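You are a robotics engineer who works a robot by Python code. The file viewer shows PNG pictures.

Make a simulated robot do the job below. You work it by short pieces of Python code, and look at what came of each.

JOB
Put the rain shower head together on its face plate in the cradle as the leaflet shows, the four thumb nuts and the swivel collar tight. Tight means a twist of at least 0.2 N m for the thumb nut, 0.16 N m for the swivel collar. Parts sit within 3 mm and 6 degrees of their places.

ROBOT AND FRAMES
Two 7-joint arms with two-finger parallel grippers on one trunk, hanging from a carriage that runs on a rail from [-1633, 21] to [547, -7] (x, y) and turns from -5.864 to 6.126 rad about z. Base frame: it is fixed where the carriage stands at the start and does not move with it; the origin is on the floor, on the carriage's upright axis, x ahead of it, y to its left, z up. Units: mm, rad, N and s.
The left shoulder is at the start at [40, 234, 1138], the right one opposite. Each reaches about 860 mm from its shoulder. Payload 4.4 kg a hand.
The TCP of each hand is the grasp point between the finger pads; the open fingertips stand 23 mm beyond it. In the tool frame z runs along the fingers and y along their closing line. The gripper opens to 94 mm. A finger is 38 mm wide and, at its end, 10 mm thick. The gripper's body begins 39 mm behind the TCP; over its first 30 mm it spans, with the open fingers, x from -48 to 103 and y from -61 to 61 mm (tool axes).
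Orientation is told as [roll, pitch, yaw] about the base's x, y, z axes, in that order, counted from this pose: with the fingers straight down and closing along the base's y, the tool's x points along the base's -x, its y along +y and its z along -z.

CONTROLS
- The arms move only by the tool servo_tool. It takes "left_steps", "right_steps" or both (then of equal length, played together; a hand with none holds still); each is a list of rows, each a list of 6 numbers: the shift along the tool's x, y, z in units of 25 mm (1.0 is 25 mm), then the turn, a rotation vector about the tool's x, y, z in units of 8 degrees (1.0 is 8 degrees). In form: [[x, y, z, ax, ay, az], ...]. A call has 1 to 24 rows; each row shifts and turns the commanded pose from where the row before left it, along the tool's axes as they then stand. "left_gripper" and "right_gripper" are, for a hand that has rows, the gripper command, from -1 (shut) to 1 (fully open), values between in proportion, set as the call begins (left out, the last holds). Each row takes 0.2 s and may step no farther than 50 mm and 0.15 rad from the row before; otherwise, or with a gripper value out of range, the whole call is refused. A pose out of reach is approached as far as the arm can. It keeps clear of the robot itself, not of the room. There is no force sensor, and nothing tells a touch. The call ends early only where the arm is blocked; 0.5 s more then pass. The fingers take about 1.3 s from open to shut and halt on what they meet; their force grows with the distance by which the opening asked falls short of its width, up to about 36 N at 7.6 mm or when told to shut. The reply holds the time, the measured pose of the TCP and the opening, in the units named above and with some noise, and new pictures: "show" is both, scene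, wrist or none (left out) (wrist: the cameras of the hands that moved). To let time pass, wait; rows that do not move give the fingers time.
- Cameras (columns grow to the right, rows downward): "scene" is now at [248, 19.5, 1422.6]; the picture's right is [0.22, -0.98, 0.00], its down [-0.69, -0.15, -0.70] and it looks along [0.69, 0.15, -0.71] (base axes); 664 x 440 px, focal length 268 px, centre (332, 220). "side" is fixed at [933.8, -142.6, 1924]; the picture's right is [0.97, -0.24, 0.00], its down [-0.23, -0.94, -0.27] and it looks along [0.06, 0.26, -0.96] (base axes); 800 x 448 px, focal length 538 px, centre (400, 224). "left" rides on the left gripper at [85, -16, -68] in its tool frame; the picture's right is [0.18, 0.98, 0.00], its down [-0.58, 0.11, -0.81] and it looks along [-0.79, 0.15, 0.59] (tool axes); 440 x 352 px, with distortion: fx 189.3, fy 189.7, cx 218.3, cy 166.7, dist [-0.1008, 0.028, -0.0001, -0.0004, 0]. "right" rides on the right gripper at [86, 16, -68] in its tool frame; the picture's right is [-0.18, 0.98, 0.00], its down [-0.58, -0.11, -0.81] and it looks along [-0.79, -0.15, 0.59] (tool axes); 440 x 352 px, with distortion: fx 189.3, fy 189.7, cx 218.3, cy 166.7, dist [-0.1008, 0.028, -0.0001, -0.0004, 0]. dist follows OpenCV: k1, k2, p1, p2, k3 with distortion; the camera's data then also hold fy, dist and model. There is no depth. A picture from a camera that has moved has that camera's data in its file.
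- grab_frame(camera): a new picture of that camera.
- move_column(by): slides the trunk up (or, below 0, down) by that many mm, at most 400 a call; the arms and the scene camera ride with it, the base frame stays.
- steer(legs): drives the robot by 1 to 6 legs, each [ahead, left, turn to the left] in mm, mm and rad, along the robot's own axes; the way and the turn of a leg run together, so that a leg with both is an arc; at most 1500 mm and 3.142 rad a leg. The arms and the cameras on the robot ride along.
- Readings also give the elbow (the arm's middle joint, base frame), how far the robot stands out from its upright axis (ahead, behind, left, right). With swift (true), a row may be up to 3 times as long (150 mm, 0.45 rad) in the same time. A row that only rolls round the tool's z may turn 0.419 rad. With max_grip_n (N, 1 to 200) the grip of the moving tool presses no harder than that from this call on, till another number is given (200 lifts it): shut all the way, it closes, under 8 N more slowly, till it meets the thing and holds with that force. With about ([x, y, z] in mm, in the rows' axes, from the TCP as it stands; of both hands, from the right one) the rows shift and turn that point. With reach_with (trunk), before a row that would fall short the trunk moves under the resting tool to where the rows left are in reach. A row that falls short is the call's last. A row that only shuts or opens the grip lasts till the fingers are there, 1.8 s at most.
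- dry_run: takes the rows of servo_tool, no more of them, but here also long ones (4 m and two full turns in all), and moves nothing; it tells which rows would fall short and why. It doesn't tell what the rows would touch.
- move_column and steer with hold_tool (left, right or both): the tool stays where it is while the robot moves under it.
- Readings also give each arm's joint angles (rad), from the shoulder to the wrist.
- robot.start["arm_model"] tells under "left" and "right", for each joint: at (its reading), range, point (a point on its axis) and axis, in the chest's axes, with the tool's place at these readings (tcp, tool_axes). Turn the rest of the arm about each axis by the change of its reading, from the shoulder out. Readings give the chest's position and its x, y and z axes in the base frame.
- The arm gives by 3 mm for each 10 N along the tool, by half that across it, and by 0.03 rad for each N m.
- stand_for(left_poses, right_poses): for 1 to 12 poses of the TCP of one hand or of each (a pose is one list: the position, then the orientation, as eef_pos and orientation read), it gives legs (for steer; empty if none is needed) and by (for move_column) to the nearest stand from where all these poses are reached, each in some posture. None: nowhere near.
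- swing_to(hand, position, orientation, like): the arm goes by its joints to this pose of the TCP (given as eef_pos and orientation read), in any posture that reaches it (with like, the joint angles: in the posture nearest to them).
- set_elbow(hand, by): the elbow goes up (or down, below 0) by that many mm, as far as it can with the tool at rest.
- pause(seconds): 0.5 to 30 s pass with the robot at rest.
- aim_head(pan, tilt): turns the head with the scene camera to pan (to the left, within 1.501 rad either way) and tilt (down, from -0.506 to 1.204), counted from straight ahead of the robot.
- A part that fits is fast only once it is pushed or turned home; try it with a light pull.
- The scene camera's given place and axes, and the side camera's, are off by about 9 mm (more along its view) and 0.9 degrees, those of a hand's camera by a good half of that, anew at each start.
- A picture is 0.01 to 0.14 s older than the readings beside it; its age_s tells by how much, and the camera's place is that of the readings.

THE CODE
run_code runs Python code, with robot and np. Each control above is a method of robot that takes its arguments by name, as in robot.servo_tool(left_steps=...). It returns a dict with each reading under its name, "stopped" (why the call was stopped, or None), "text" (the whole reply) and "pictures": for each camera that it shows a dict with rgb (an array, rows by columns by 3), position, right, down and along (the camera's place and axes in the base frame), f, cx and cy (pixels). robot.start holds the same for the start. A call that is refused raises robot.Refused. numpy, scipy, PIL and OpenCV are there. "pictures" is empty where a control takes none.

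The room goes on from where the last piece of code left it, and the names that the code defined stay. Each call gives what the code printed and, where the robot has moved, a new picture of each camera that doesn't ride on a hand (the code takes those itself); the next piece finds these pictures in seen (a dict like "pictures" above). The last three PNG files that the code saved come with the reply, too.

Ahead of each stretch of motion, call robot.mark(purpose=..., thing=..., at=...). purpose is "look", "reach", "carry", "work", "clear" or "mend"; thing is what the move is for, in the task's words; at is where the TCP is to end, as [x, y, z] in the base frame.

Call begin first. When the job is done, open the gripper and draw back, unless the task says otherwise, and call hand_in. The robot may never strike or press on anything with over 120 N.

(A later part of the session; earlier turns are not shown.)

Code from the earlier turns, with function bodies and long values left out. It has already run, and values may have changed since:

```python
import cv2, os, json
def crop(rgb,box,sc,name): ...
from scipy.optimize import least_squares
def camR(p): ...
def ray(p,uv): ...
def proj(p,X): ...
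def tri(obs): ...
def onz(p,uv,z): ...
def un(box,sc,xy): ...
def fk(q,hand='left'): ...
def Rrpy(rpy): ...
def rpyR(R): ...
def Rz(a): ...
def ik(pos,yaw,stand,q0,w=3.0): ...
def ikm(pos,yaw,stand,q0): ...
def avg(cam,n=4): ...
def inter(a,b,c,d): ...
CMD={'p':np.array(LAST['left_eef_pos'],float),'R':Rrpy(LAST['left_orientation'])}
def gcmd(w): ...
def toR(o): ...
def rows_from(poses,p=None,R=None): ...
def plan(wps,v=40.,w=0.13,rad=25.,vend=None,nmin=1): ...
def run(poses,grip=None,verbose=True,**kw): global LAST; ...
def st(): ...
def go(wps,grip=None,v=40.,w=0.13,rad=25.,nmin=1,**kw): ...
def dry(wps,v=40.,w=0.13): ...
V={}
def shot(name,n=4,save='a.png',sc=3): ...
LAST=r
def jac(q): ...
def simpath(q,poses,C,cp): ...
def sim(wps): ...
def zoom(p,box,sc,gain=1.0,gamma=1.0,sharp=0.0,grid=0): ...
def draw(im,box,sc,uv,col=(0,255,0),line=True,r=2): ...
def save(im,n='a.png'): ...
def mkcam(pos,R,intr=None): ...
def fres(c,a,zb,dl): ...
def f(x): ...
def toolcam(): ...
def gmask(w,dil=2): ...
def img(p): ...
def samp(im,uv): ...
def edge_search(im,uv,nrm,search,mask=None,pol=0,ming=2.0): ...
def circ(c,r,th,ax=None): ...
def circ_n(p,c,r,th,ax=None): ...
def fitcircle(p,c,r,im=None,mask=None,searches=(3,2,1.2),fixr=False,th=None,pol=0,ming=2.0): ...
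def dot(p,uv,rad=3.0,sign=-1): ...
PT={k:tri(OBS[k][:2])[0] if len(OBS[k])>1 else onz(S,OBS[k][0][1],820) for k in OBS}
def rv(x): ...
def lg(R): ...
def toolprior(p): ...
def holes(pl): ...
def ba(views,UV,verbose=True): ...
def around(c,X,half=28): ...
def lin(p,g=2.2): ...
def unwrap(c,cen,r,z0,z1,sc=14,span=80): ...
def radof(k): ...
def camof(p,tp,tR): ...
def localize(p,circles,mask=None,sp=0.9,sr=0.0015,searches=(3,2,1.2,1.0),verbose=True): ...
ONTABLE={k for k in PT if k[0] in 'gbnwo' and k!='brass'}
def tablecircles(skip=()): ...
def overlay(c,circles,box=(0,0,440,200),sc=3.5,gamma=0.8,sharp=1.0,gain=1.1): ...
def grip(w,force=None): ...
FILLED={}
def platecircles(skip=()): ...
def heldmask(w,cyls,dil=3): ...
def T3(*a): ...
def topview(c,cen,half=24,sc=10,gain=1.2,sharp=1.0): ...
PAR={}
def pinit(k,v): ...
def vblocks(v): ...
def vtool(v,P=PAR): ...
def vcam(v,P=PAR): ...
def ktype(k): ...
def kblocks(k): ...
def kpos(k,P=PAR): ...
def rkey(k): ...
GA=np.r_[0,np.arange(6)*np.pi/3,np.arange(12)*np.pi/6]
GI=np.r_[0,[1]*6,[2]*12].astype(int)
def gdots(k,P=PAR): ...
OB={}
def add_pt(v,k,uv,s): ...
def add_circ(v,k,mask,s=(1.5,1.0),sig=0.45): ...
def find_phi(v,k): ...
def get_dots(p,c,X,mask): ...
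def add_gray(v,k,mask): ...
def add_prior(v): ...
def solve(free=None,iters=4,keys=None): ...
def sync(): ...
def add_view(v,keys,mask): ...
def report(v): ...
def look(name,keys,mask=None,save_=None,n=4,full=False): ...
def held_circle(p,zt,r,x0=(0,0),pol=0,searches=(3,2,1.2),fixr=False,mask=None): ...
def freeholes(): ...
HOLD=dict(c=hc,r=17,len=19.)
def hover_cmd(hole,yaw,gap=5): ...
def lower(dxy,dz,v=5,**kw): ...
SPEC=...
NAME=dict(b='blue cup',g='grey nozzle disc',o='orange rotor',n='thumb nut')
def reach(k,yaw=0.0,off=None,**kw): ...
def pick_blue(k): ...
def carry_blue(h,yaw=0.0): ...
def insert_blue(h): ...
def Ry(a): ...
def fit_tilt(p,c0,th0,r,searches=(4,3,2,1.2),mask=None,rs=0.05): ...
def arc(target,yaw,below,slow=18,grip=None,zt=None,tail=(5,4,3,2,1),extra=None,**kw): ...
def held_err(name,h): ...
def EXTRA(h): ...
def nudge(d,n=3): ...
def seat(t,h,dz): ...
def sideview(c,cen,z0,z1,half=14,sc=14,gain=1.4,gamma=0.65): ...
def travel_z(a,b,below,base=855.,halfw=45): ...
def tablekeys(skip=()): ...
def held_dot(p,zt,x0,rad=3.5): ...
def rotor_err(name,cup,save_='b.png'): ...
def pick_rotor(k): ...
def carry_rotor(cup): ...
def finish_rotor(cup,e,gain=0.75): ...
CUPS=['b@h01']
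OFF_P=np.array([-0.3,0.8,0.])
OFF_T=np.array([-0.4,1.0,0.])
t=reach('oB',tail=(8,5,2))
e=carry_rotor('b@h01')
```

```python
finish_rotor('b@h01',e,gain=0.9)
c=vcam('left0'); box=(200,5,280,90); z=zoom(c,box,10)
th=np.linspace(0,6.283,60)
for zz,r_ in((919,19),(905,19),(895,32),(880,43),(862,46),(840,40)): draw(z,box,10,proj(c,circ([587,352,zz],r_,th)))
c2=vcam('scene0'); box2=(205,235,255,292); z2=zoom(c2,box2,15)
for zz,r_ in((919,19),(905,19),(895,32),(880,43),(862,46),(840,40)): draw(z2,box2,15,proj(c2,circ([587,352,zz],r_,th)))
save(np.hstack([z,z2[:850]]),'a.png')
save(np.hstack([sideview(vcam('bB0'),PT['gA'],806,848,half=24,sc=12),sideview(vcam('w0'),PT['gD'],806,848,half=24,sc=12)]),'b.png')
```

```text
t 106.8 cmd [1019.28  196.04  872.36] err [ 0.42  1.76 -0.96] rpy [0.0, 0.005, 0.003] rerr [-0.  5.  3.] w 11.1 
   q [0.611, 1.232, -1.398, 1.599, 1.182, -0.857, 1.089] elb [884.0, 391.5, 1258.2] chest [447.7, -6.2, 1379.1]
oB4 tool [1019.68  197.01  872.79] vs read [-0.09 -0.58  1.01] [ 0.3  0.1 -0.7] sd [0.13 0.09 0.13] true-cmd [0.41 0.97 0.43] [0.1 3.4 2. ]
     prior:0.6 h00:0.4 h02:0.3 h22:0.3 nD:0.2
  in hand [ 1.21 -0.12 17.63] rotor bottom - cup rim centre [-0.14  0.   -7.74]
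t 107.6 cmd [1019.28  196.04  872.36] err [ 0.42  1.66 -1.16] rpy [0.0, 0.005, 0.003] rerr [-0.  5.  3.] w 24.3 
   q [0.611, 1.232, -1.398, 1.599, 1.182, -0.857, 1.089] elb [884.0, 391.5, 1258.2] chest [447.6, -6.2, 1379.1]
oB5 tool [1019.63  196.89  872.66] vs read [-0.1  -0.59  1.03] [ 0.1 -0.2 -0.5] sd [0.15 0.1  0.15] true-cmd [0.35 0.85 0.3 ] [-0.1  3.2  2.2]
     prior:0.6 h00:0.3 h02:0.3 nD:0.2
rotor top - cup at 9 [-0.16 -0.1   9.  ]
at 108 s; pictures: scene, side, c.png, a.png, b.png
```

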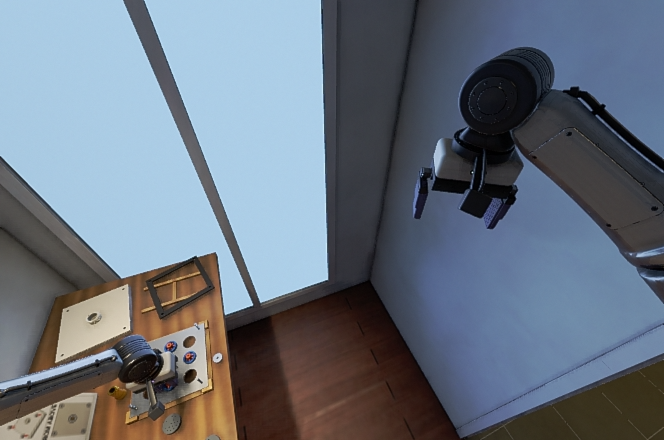

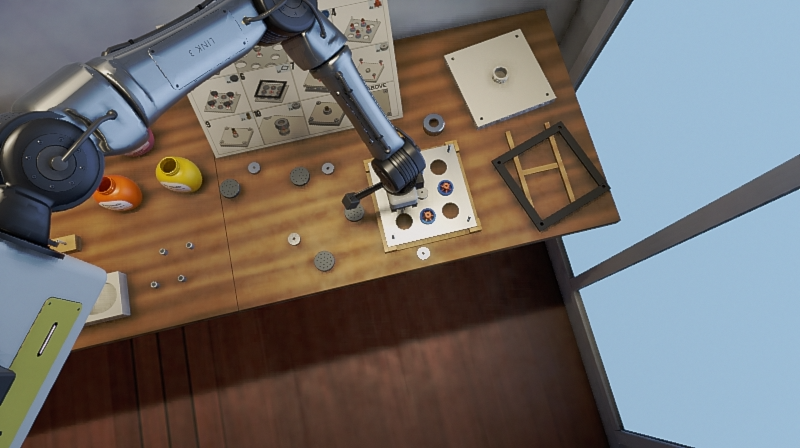

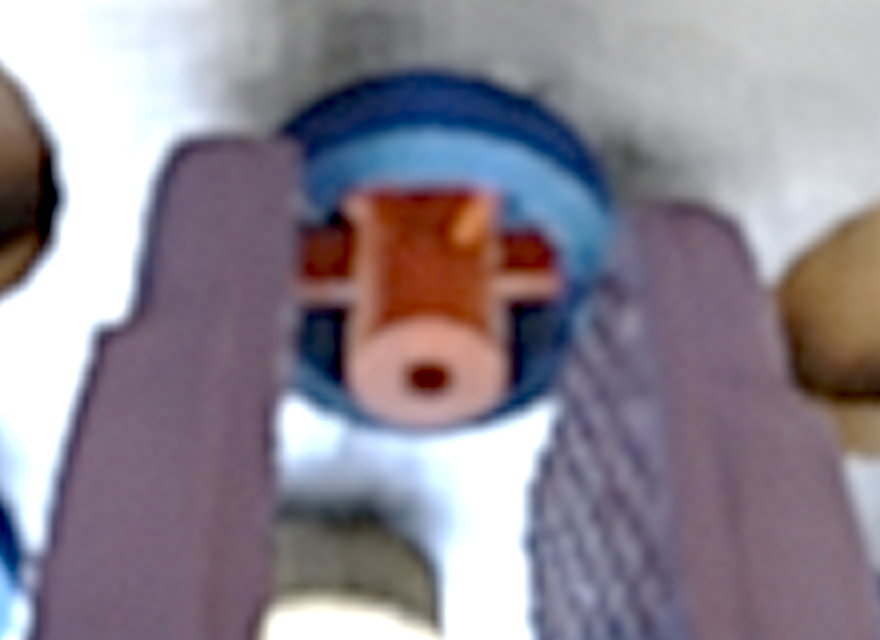

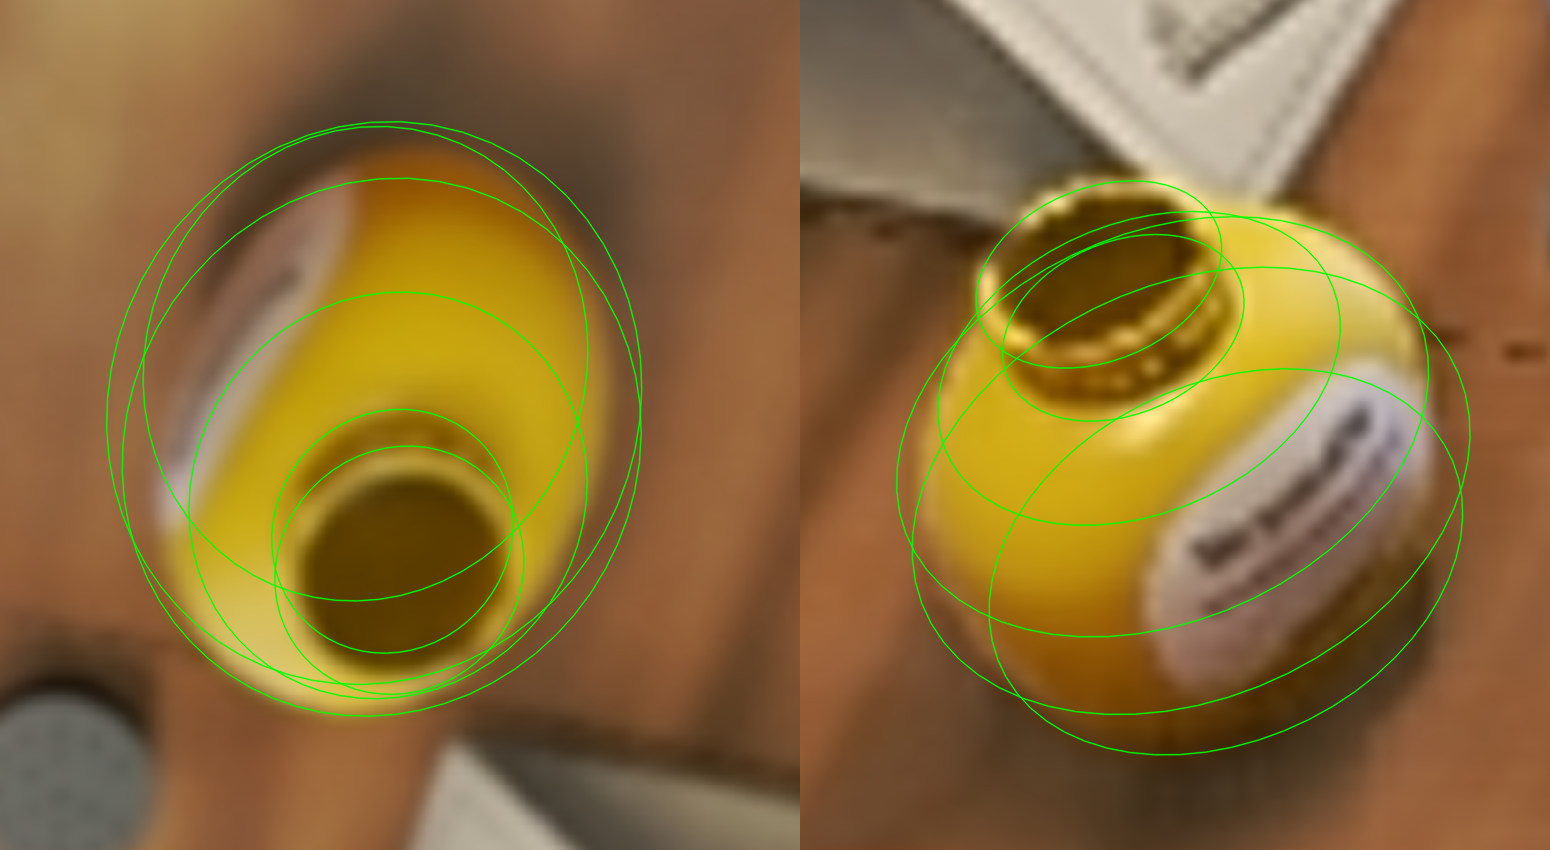

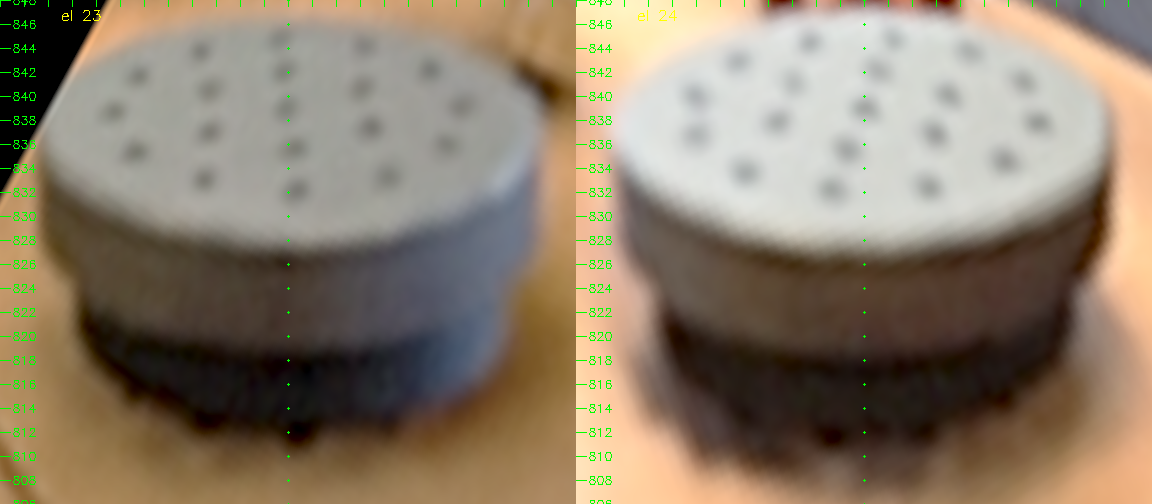

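```python
# landmarks on the plate after the rotors went in
for h_ in('h21','h12','h10','h01'):
    k='b@@'+h_; pinit('xy_'+k,PT['b@'+h_][:2]); PT[k]=kpos(k); OB[('pri',k)]=(['xy_'+k,'plate','pitch'],(lambda k,h_:lambda P:(P['xy_'+k]-kpos(h_,P)[:2])/0.4)(k,h_))
CUPS=['b@@h21','b@@h12','b@@h10','b@@h01']
k=seat('w','h11',10.8); PAR['xy_'+k][:]=[1070.9,195.9]
for v in('bC2','bC3','bD2','bD3','bA2','bA3','bA4','oD2','oC2','oA2','bB2'): add_circ(v,k,gmask(V[v]['w']),(2,1.2))
for v,hs in(('oA2',('h21','h12')),('oA4',('h21','h12')),('oB2',('h12',)),('oB4',('h12',)),('oB5',('h12',))):
    for h_ in hs: add_circ(v,'b@@'+h_,gmask(V[v]['w']),(2,1.2))
solve(iters=3); print(PT['w@h11']-PT['h11'],[PT[k]-PT[k[3:]] for k in CUPS])
SPEC['g']=dict(open=54,zg=855.0,r=21,len=16.7)
GSEAT=[]
def platekeys(h=None): return [q for q in freeholes() if q!=h]+CUPS+['w@h11']+[k for k in('nD',) if k in ONTABLE]+GSEAT
def held_gray(p,c0,phi0,zs=0.15,mask=None):
    c=dict(p); c.update(toolcam()); r=np.r_[0,PAR['gpat']][GI]
    def X(x): return x[:3]+np.c_[r*np.cos(GA+x[4]),r*np.sin(GA+x[4]),0*r]@Ry(x[3]).T
    g=img(p).mean(2); hp=(g-cv2.GaussianBlur(g,(0,0),2.0))[...,None]; m=gmask(p['w'],1)
    if phi0 is None:
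        cand=[np.r_[c0[0]+dx,c0[1]+dy,c0[2],0,ph] for dx in np.arange(-1.5,1.6,.5) for dy in(-.5,0,.5) for ph in np.arange(0,np.pi/3,.04)]
        x=min(cand,key=lambda x:samp(hp,proj(c,X(x))).sum())
    else: x=np.r_[c0,0,phi0]
    for it in range(2):
        uv,ok=get_dots(p,c,X(x),m)
        o=least_squares(lambda y:np.r_[((proj(c,X(y)[ok])-uv[ok])/0.2).ravel(),(y[2]-c0[2])/zs],x,loss='soft_l1'); x=o.x
    print('  held disc',x[:3],'tilt %.1f n %d rms %.2f'%(np.degrees(x[3]),ok.sum(),0.2*np.sqrt(np.mean(o.fun**2)))); return x
def reach_gray(k,yaw,xo,**kw):
    s=SPEC['g']; tg=np.r_[PT[k][:2],s['zg']]-toR(yaw)@[xo,0,0]
    robot.mark(purpose='reach',thing=NAME['g'],at=[float(round(x)) for x in tg])
    arc(tg-OFF_T,yaw,23,grip=s['open'],tail=(8,5,2),**kw)
    p=look(k+'0',tablekeys(),save_='a.png',full=True); t=p['tR'].T@(PT[k]-p['tp']); print('part in tool',t); assert abs(t[0]-xo)<2.5 and abs(t[1])<2.5 and 14.5<t[2]<18; return t
def pick_gray(k,t):
    grip(0,25); ONTABLE.discard(k); p=shot(k+'1',save=None); assert abs(p['w']-40.5)<2
    x=held_gray(p,[t[0],0,t[2]-0.1],None); hc=x[:3]
    HOLD.clear(); HOLD.update(c=hc,phi=x[4],k=k,**SPEC['g']); HOLD['cyl']=[(hc[0],hc[1],hc[2],hc[2]+10,21),(hc[0],hc[1],hc[2],hc[2]+19,18)]
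def gray_pose(h,yaw,th,dl,zc):
    s=np.sign(HOLD['c'][0]); R=toR(yaw)@Ry(-s*np.radians(th)); low=toR(yaw)@[s,0,0]
    b=PT[h]+[0,0,zc]-dl*low
    return b-R@(HOLD['c']+[0,0,16.7]),R
def gray_err(name,h,pose,save_='b.png'):
    p=look(name,platekeys(h),HOLD['cyl'],save_); x=held_gray(p,HOLD['c'],HOLD['phi']); HOLD['x']=x
    b=p['tp']+p['tR']@(x[:3]+Ry(x[3])@[0,0,16.7]); b0=pose[0]+pose[1]@(HOLD['c']+[0,0,16.7])
    print('  bottom-hole',b-PT[h],'error',b-b0); return b-b0
def carry_gray(h,yaw):
    pose=gray_pose(h,yaw,5,0.6,4.0); low=pose[1]@[np.sign(HOLD['c'][0]),0,0]; assert low[2]<0
    robot.mark(purpose='carry',thing=NAME['g'],at=[float(round(x)) for x in gray_pose(h,yaw,0,0,-6.5)[0]])
    arc(pose[0]-OFF_P,pose[1],38,tail=(5,3,1.5))
    return gray_err(HOLD['k']+'2',h,pose)
OFF_T=np.array([0.2,0.6,0.3]); OFF_P=np.array([0.3,0.9,0.1])
t=reach_gray('gC',0.0,7); pick_gray('gC',t); Y=-np.pi/4-0.011; e=carry_gray('h22',Y)
```

```text
[ 0.34 -0.43 11.53] [array([-0.32, -0.36,  9.13]), array([-0.17, -0.17,  9.13]), array([-0.  , -0.  ,  9.13]), array([-0.  , -0.  ,  9.13])]
t 109.5 cmd [929.72 193.25 854.7 ] err [ 0.08  0.55 -0.5 ] rpy [0.0, 0.005, 0.003] rerr [-0.  5.  3.] w 53.9 
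   q [0.476, 1.26, -1.429, 1.812, 0.911, -0.815, 1.401] elb [866.0, 408.5, 1254.0] chest [447.6, -6.3, 1379.1]
gC0 tool [929.46 194.04 854.21] vs read [-0.31  0.54  0.02] [-0.9 -2.  -2.1] sd [0.21 0.17 0.18] true-cmd [-0.26  0.79 -0.49] [-1.2  1.2  1.4]
     prior:0.9 gC:0.3 nB:0.4 nD:0.3
part in tool [ 6.47 -0.23 15.26]
t 110.5 cmd [929.72 193.25 854.7 ] err [ 0.58  0.45 -0.7 ] rpy [0.0, 0.005, 0.003] rerr [-0.  5.  3.] w 40.2 
   q [0.476, 1.258, -1.429, 1.81, 0.913, -0.817, 1.4] elb [866.6, 409.9, 1250.4] chest [447.6, -6.2, 1379.1]
  held disc [ 6.97 -0.06 15.07] tilt 0.0 n 19 rms 0.09
t 113.7 cmd [1122.82  141.76  872.91] err [ 0.78  1.84 -0.21] rpy [0.001, -0.084, -0.798] rerr [ 3.  2. -2.] w 40.3 
   q [0.778, 1.035, -1.395, 1.239, 1.333, -0.878, 0.051] elb [918.2, 329.3, 1225.4] chest [448.3, -6.4, 1376.4]
gC2 tool [1123.87  142.75  872.39] vs read [ 0.18 -0.04 -0.72] [ 0.1 -0.1 -1.5] sd [0.07 0.07 0.11] true-cmd [ 1.05  0.98 -0.52] [ 2.9  1.6 -1.5]
     prior:0.6 h20:0.3 b@@h21:0.3 b@@h12:0.3 nD:0.4
  held disc [ 6.9  -0.11 15.05] tilt -0.3 n 18 rms 0.13
  bottom-hole [ 1.2  -0.4   3.42] error [ 0.78  0.03 -0.58]
at 114 s; pictures: scene, side, a.png, b.png
```

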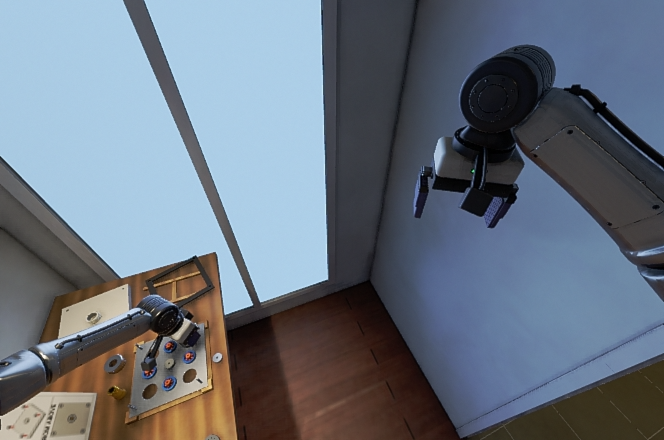

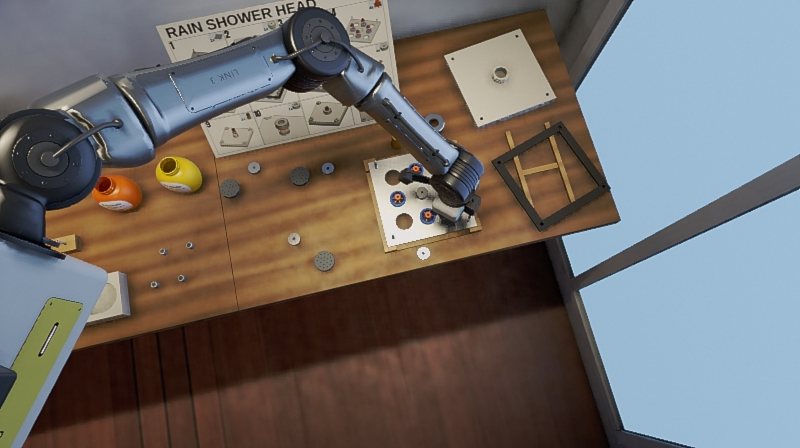

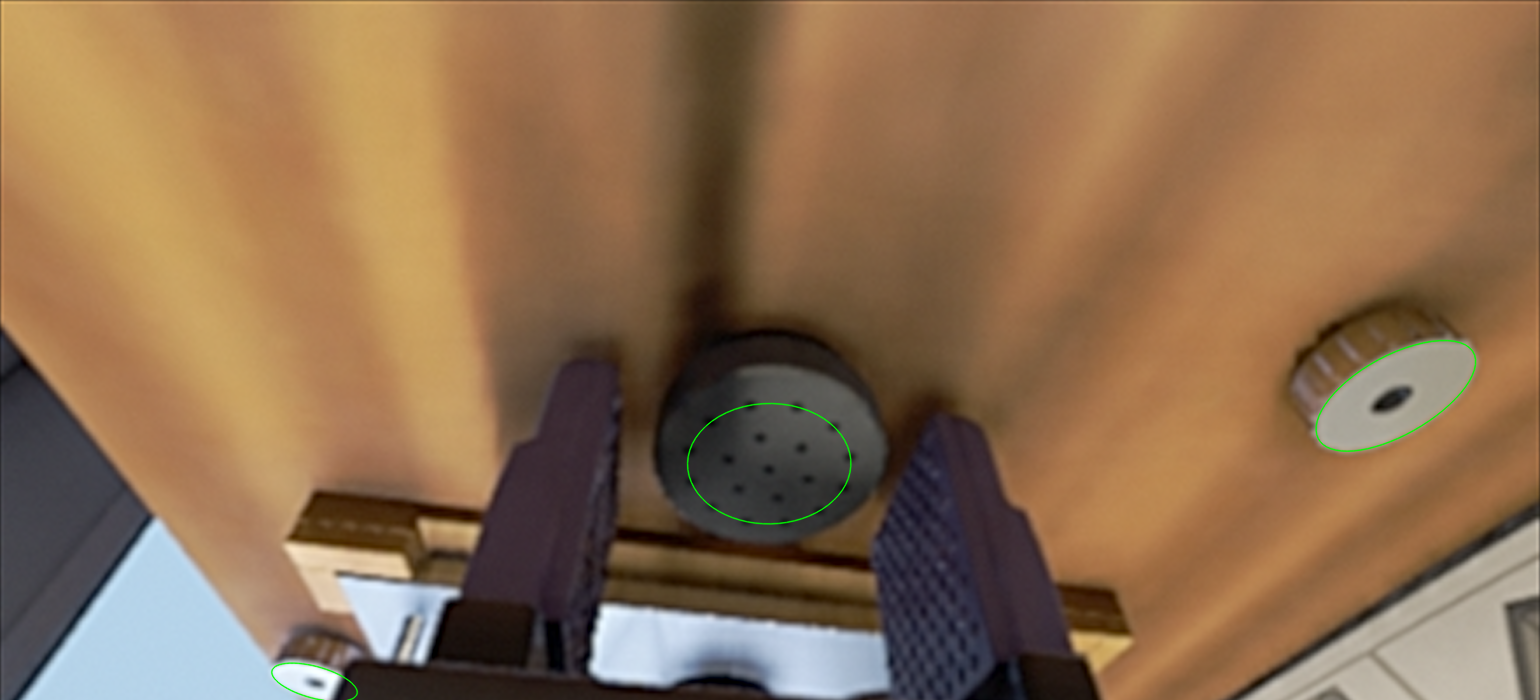

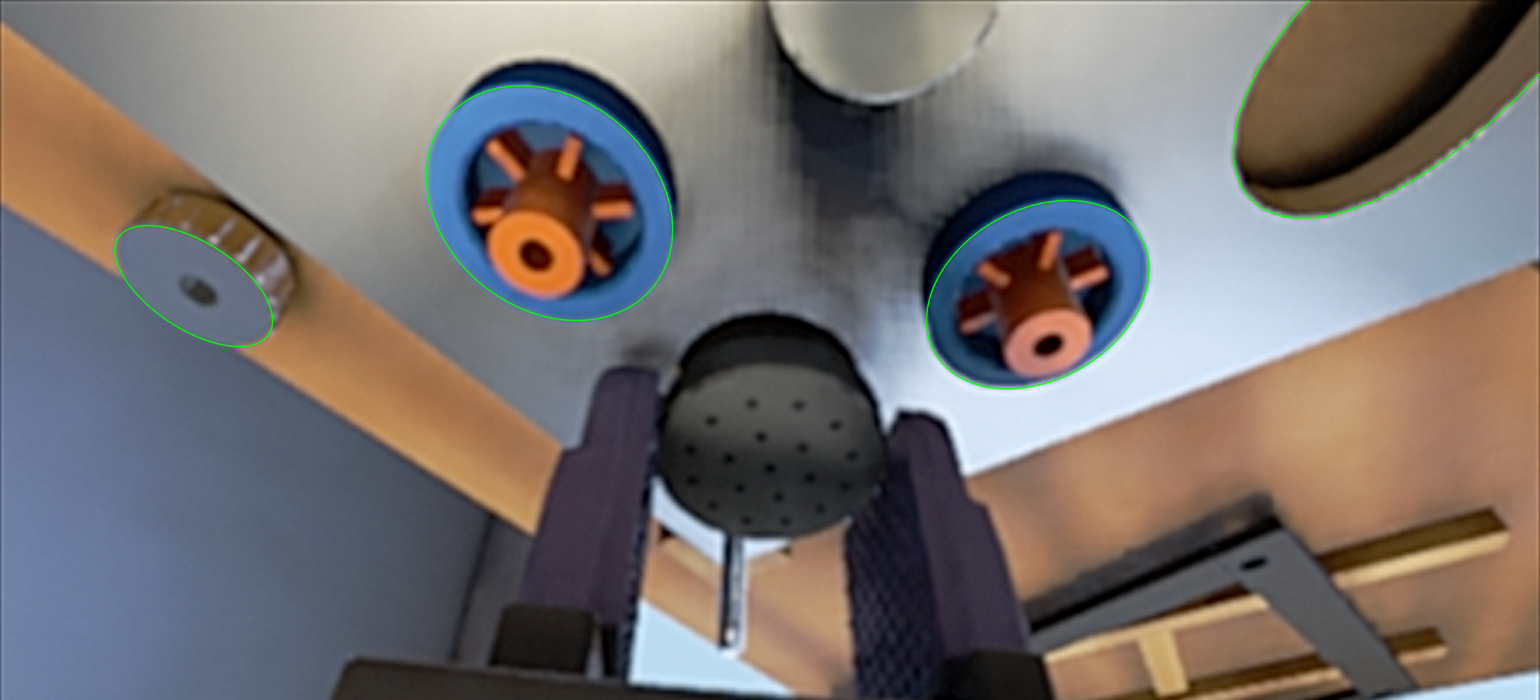

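```python
def insert_gray(h,yaw,e):
    k=HOLD['k']; assert np.abs(e).max()<2.2; off=OFF_P+0.7*e
    seq=[(5,0.6,2.4),(5,0.5,1.3),(5,0.1,0.4),(4.3,-0.4,-0.4),(3,-0.5,-1.2),(1.5,-0.35,-2.2),(0,-0.15,-3.0)]
    ps=[gray_pose(h,yaw,*s) for s in seq]; run([(q-off,R) for q,R in ps])
    e2=gray_err(k+'3',h,ps[-1]); HOLD['off']=off
    assert abs(np.degrees(HOLD['x'][3]))<4.5 and (e2-0.7*e)[2]+0*0<1.6
    return e2
def finish_gray(h,yaw,e2):
    k=HOLD['k']; off=HOLD['off']+[0,0,0.6*e2[2]]
    run([(q-off,R) for q,R in [gray_pose(h,yaw,0,0,z) for z in(-4.4,-5.5,-6.0)]])
    robot.mark(purpose='clear',thing=NAME['g'],at=[float(round(x)) for x in np.r_[PT[h][:2],905]])
    grip(50,200); FILLED[h]=k
    p=look(k+'4',platekeys(),HOLD['cyl']); x=held_gray(p,HOLD['c']+[0,0,0.5],HOLD['phi'],zs=2.); top=p['tp']+p['tR']@x[:3]; ax=p['tR']@Ry(x[3])[:,2]
    print('  seated dots - hole',top-PT[h],'tilt',np.degrees(np.arccos(-ax[2])).round(1))
    kk=seat('g',h,10.2); PAR['xy_'+kk][:]=top[:2]; d=p['tR']@np.array([np.cos(x[4]),np.sin(x[4]),0]); PAR['phi_'+kk]=np.array([10*np.arctan2(d[1],d[0])]); sync(); add_gray(k+'4',kk,gmask(p['w'])); solve(iters=2); GSEAT.append(kk); print(kk,PT[kk]-PT[h])
    save(zoom(p,(100,30,340,190),5,1.3,0.7,1.0),'c.png')
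e2=insert_gray('h22',Y,e)
```

```text
t 115.5 cmd [1123.71  140.28  865.83] err [-1.11  1.72 -1.33] rpy [-0.003, -0.001, -0.794] rerr [-3.  1.  2.] w 40.3 
   q [0.794, 0.988, -1.401, 1.166, 1.36, -0.96, 0.012] elb [920.8, 312.8, 1217.5] chest [448.2, -6.3, 1376.4]
gC3 tool [1124.09  141.93  864.74] vs read [ 1.    0.38 -0.24] [ 0.1 -0.2 -3. ] sd [0.06 0.06 0.09] true-cmd [ 0.38  1.65 -1.1 ] [-4.5  1.  -2.3]
     prior:1.0 h20:0.4 b@@h21:0.2 b@@h12:0.3 nD:0.6
  held disc [ 6.9  -0.13 15.03] tilt -0.4 n 16 rms 0.10
  bottom-hole [-0.52  0.54 -3.77] error [-0.41  0.43 -0.77]
at 115 s; pictures: scene, side, b.png
```

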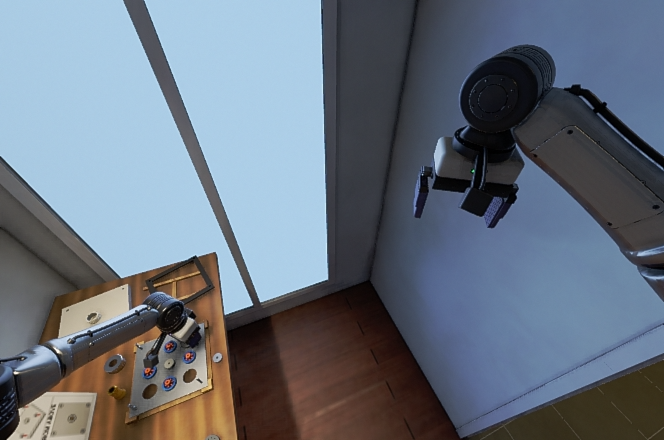

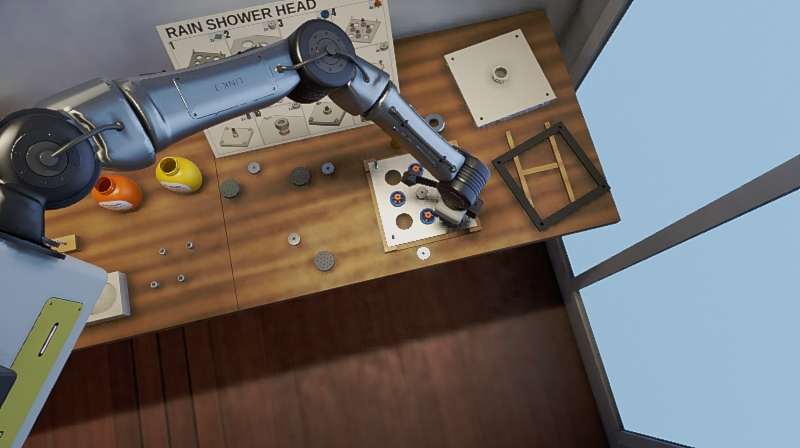

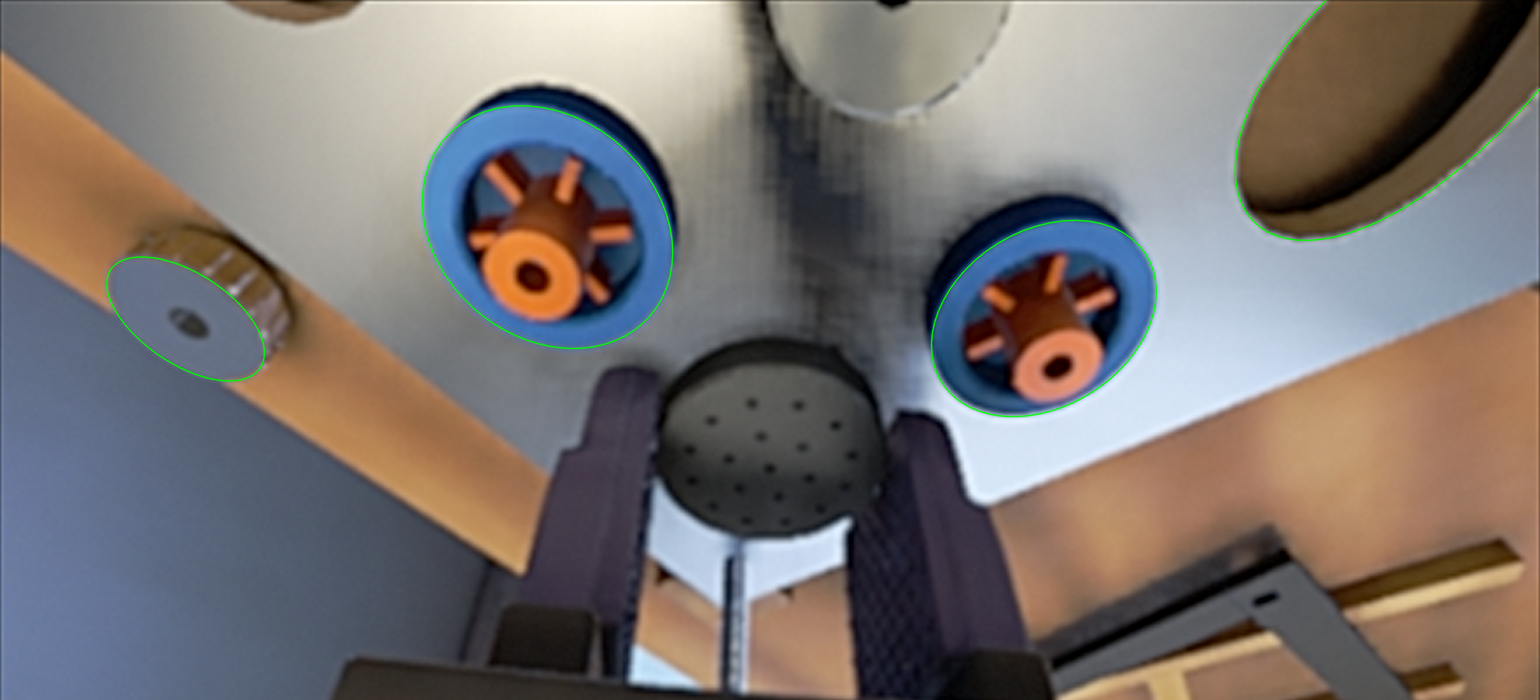

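```python
finish_gray('h22',Y,e2)
OFF_P=np.array([0.5,1.2,-0.4]); OFF_T=np.array([0.2,0.9,-0.3])
t=reach_gray('gB',Y,-7); pick_gray('gB',t); e=carry_gray('h00',Y)
```

```text
t 116.2 cmd [1123.81  140.17  863.29] err [ 0.29  1.43 -1.29] rpy [-0.003, -0.001, -0.794] rerr [-3.  1.  2.] w 40.3 
   q [0.791, 0.983, -1.401, 1.157, 1.361, -0.956, 0.009] elb [918.1, 310.9, 1216.4] chest [448.2, -6.3, 1376.4]
t 117.0 cmd [1123.81  140.17  863.29] err [ 0.29  1.43 -1.39] rpy [-0.003, -0.001, -0.794] rerr [-3.  1.  2.] w 50.5 
   q [0.791, 0.983, -1.401, 1.157, 1.361, -0.956, 0.009] elb [918.1, 310.9, 1216.4] chest [448.2, -6.3, 1376.4]
gC4 tool [1124.16  141.67  862.44] vs read [0.02 0.25 0.21] [ 0.2 -0.1 -3.7] sd [0.06 0.06 0.1 ] true-cmd [ 0.34  1.5  -0.85] [-4.2  0.9 -2.3]
     prior:1.0 h20:0.4 b@@h21:0.3 b@@h12:0.2 nD:0.6
  held disc [ 7.22 -0.21 16.25] tilt 0.3 n 17 rms 0.08
  seated dots - hole [-0.79  0.59  9.43] tilt 0.2
g@h22 [-0.69  0.56  9.37]
t 120.7 cmd [822.68 303.77 855.3 ] err [0.22 0.43 0.5 ] rpy [-0.003, -0.001, -0.794] rerr [-3.  1.  2.] w 54.2 
   q [0.276, 1.457, -1.599, 1.976, 0.473, -0.565, 0.974] elb [837.8, 456.6, 1306.8] chest [448.2, -6.3, 1376.4]
gB0 tool [822.24 304.39 855.49] vs read [ 0.2   0.97 -0.  ] [-0.1  0.  -0.2] sd [0.29 0.45 0.25] true-cmd [-0.44  0.62  0.19] [-4.   0.5  0.6]
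     prior:0.5 gB:0.3 nC:0.3
part in tool [-7.13  0.41 16.12]
t 121.6 cmd [822.68 303.77 855.3 ] err [ 1.02  0.33 -0.2 ] rpy [-0.003, -0.001, -0.794] rerr [-3.  1.  2.] w 40.2 
   q [0.278, 1.456, -1.599, 1.974, 0.478, -0.565, 0.969] elb [837.8, 456.6, 1306.8] chest [448.2, -6.3, 1376.4]
  held disc [-6.43 -0.15 15.97] tilt -0.2 n 17 rms 0.10
t 124.4 cmd [1017.01  248.84  874.72] err [ 0.69  1.46 -0.22] rpy [0.0, 0.087, -0.794] rerr [-0. -0.  2.] w 40.2 
   q [0.606, 1.295, -1.429, 1.562, 1.281, -0.873, 0.169] elb [877.5, 410.4, 1274.0] chest [447.7, -7.3, 1378.5]
gB2 tool [1017.19  250.36  875.19] vs read [-0.69  0.18 -0.03] [-0.4  0.3  0.1] sd [0.42 0.49 0.45] true-cmd [0.18 1.52 0.47] [-2.7  0.8  2. ]
     prior:0.4 h02:0.3 w@h11:0.4
  held disc [-6.36 -0.21 15.96] tilt 0.3 n 16 rms 0.09
  bottom-hole [-0.91  0.72  4.89] error [-0.49  0.29  0.89]
at 124 s; pictures: scene, side, c.png, a.png, b.png
```

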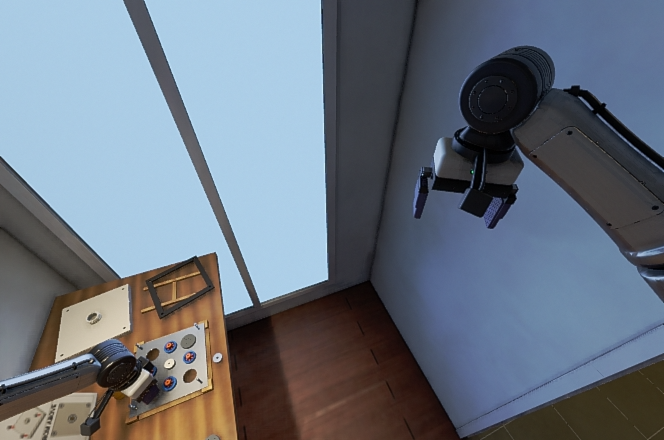

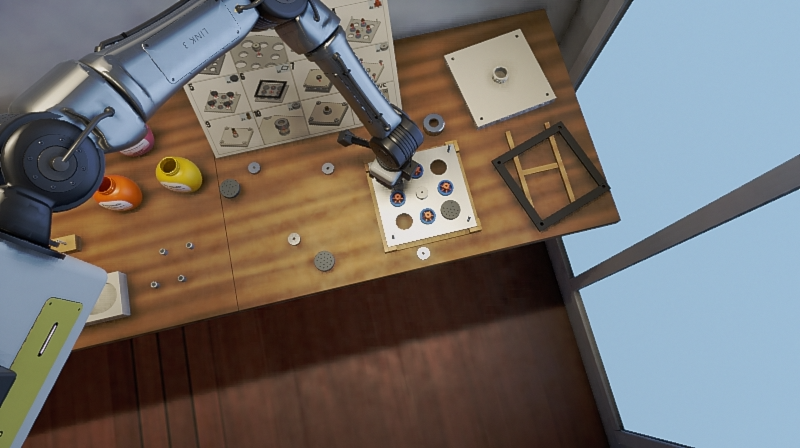

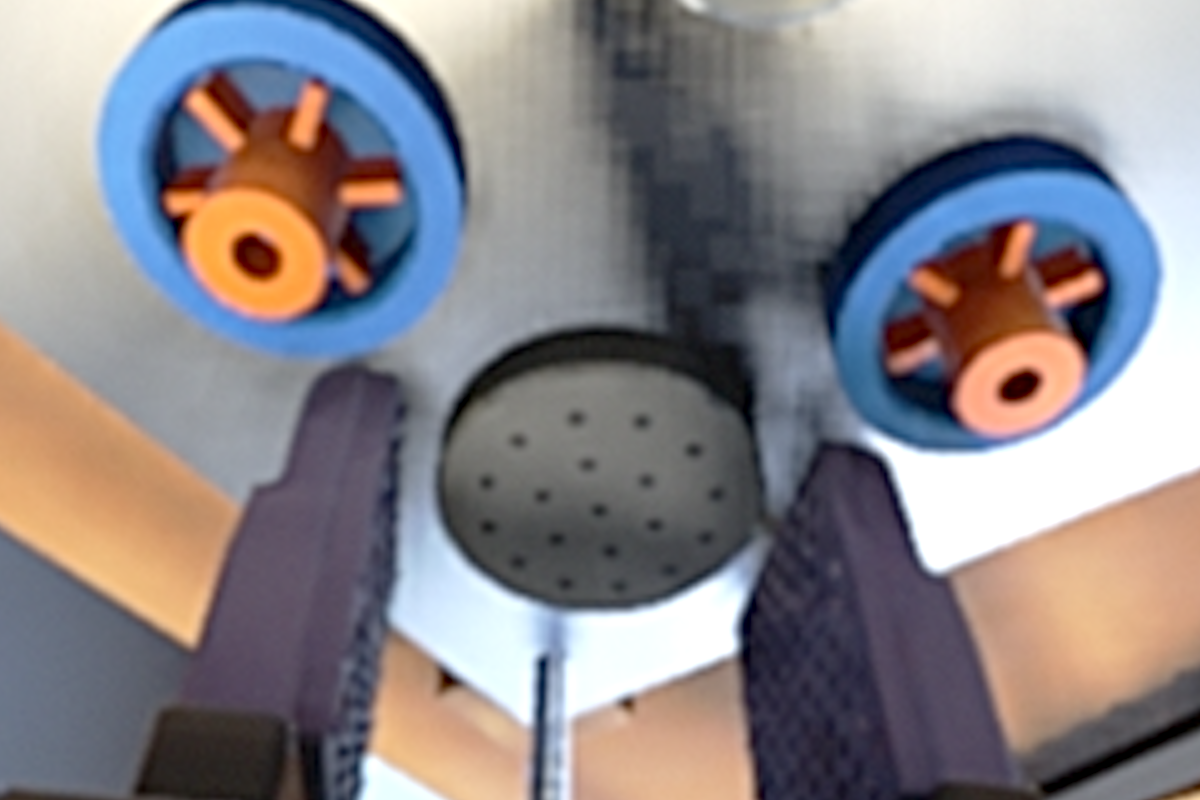

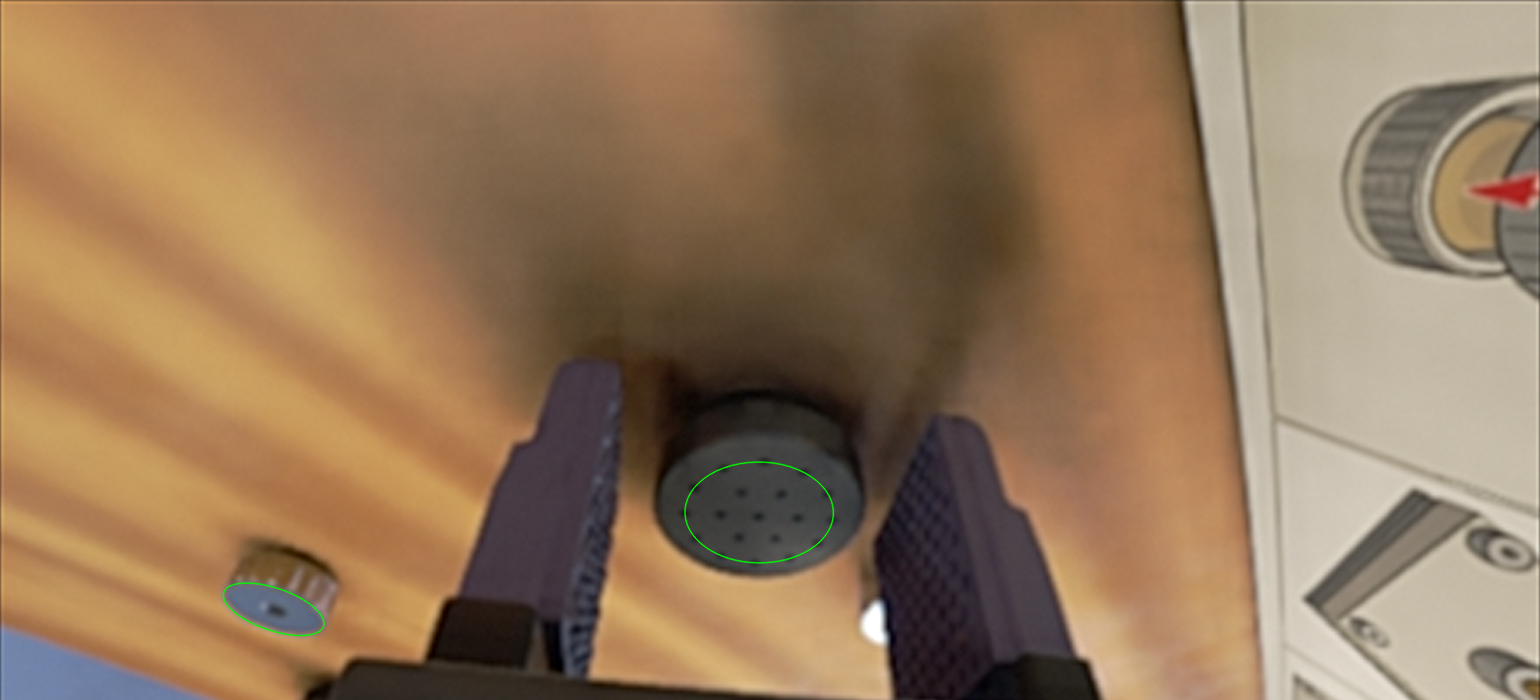

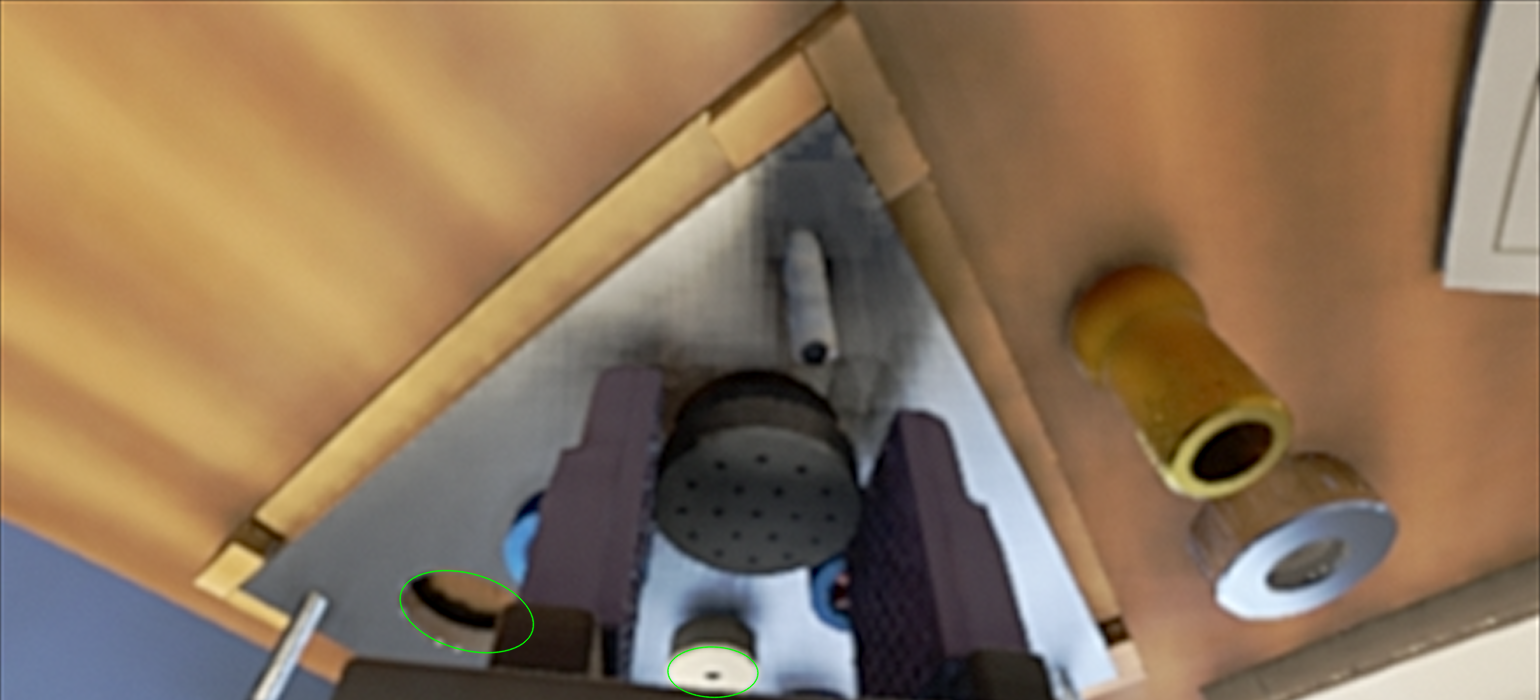

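```python
def newmark(k,pos,r):
    pinit('xy_'+k,pos[:2]); pinit('z_'+k[0],pos[2]); pinit('r_'+k[0],r); PT[k]=kpos(k)
Xb=tri([(vcam(v),un((0,0),3.5,xy)) for v,xy in(('v1',(1199,439)),('w2',(1428,538)),('bA2',(1212,495)),('oA2',(1193,461)),('gB2',(1232,453)),('bB2',(1226,666)))]); print(Xb)
Xc=tri([(vcam(v),un((0,0),3.5,xy)) for v,xy in(('w2',(1176,651)),('bC2',(1303,556)),('oD2',(1271,526)),('oA2',(1032,608)),('gB2',(1308,564)),('oC2',(1281,637)))]); print(Xc)
ims=[topview(vcam(v),Xb[0],16,12) for v in('w2','bA2','oA2','gB2')]; ims2=[topview(vcam(v),Xc[0],24,8) for v in('bC2','oD2','oA2','gB2')]
SO={'s02':(('bB2',(193,339)),('bB3b',(146,391)),('oB2',(243,273)),('v1',(641,203))),'s00':(('bA2',(1217,51)),('bA3',(1277,103)),('oD0',(398,581)),('gB2',(814,353)),('bB2',(1253,499))),
's22':(('bC2',(330,591)),('oD2',(351,550)),('v1',(641,571)),('bA2',(195,671)),('oA2',(222,640))),'s20':(('bC2',(1073,665)),)}
for k,o in SO.items():
    if len(o)>1: print(k,tri([(vcam(v),un((0,0),3.5,xy)) for v,xy in o]))
save(np.vstack([np.hstack(ims),np.hstack(ims2)]))
```

```text
(array([1047.62,  325.13,  868.01]), [1.3, 0.7, 0.9, 0.5, 0.9, 1.9])
(array([1137.32,  348.91,  838.99]), [0.5, 0.7, 0.4, 1.1, 0.9, 1.0])
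s02 (array([988.98, 116.97, 872.46]), [0.3, 0.5, 0.3, 0.2])
s00 (array([990.69, 277.33, 872.51]), [0.5, 0.6, 0.4, 0.1, 1.2])
s22 (array([1150.77,  114.6 ,  870.59]), [1.0, 0.4, 0.9, 1.0, 1.1])
at 124 s; pictures: a.png
```

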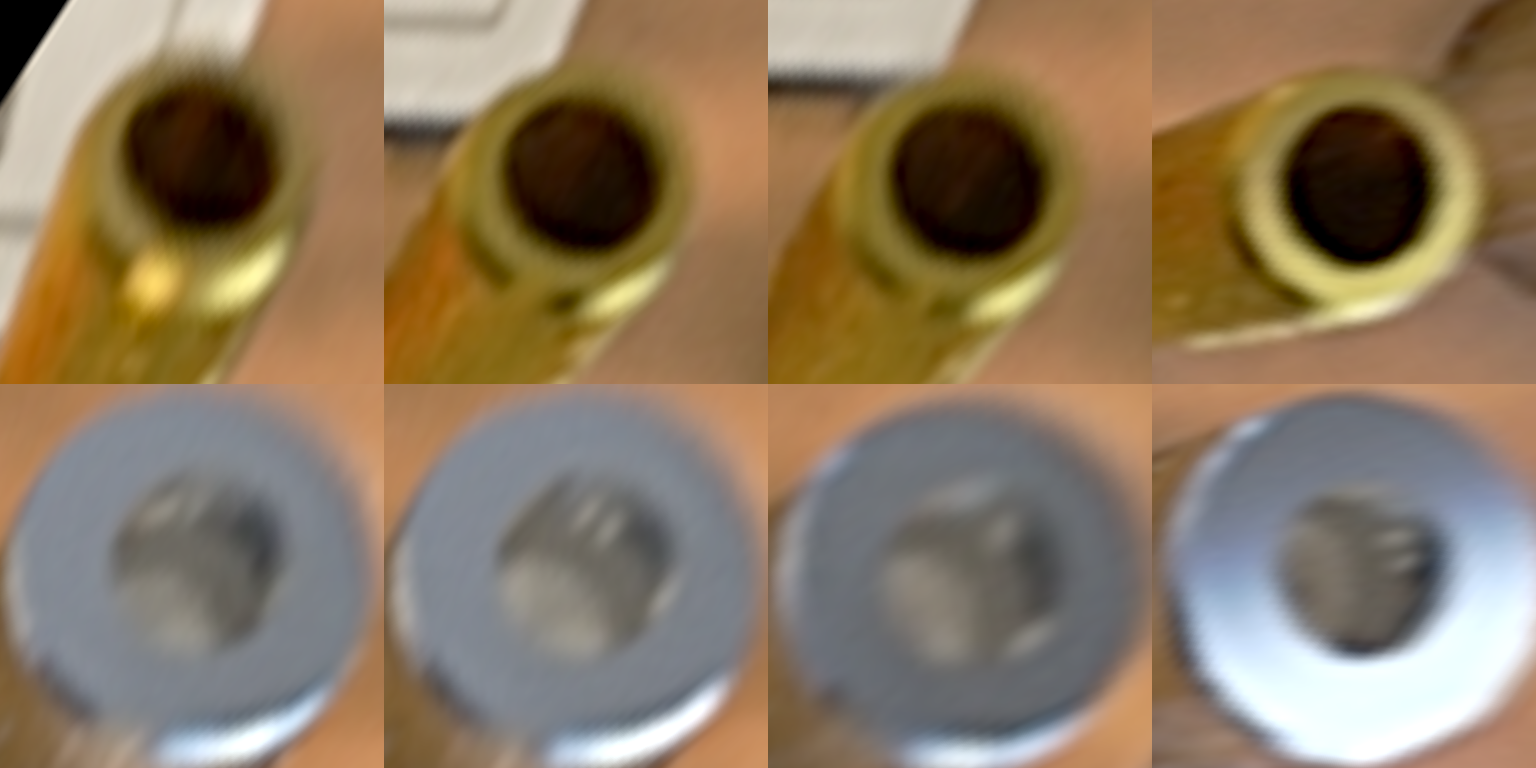

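```python
newmark('rB',[1048.2,325.8,869.0],6.7); newmark('lC',[1137.6,349.3,839.3],22.2)
for rep in range(2):
    for v in('v1','w2','w3','w6','bD2','bA2','bA3','bA4','oA2','oA4','oB2','oC2','oC4','gB2','bB2','bC2','bC3','oD2','oD3'):
        for k in('rB','lC'): add_circ(v,k,gmask(V[v]['w']),(3,2,1.2) if rep==0 else (1.5,1))
    solve(iters=3)
print(PT['rB'],PAR['r_r'],PT['lC'],PAR['r_l'],[k[0] for k in OB if k[1]=='rB'],[k[0] for k in OB if k[1]=='lC'])
report('gB2'); print(PAR['plate'],PAR['mount'])
def platekeys(h=None): return [q for q in freeholes() if q!=h]+CUPS+['w@h11']+[k for k in('nD',) if k in ONTABLE]+GSEAT+['rB','lC']
p=V['gB2']; x=HOLD['x']; pose=gray_pose('h00',Y,5,0.6,4.0)
e=p['tp']+p['tR']@(x[:3]+Ry(x[3])@[0,0,16.7])-(pose[0]+pose[1]@(HOLD['c']+[0,0,16.7])); print(e)
e2=insert_gray('h00',Y,e)
```

```text
[1047.15  324.61  869.47] [7.01] [1136.65  348.22  840.73] [21.94] ['w2', 'bA2', 'bA3', 'bA4', 'oA2', 'oA4', 'gB2'] ['w2', 'w3', 'w6', 'oA2', 'oA4', 'oB2', 'oC2', 'oC4', 'gB2', 'bC2', 'oD2', 'oD3', 'bD2', 'bA2', 'bC3']
gB2 tool [1017.48  250.1   874.95] vs read [-0.41 -0.08 -0.27] [-0.6  0.4 -0.2] sd [0.33 0.35 0.24] true-cmd [0.46 1.25 0.23] [-2.9  0.9  1.7]
     prior:0.3 h02:0.4 w@h11:0.4 rB:0.1 lC:0.5
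[1069.88  196.48  837.16   -1.01] [ 87.55 -16.54 -71.64  -0.37   0.34   0.09]
[-0.27  0.01  0.71]
t 126.2 cmd [1015.79  250.37  866.73] err [-0.09  0.93 -0.73] rpy [-0.003, -0.001, -0.797] rerr [-3.  1. -1.] w 40.2 
   q [0.564, 1.307, -1.428, 1.571, 1.246, -0.749, 0.192] elb [873.7, 415.5, 1270.5] chest [447.7, -7.2, 1378.5]
gB3 tool [1015.57  251.08  866.6 ] vs read [-0.27 -0.11  0.89] [-0.3  0.1  0.5] sd [0.33 0.12 0.21] true-cmd [-0.22  0.72 -0.13] [-3.8  0.1  0. ]
     prior:0.5 h02:0.4 rB:0.1 lC:0.5
  held disc [-6.38 -0.24 15.96] tilt -0.0 n 16 rms 0.09
  bottom-hole [-0.52 -0.76 -3.19] error [-0.62 -0.65 -0.19]
at 126 s; pictures: scene, side, b.png
```

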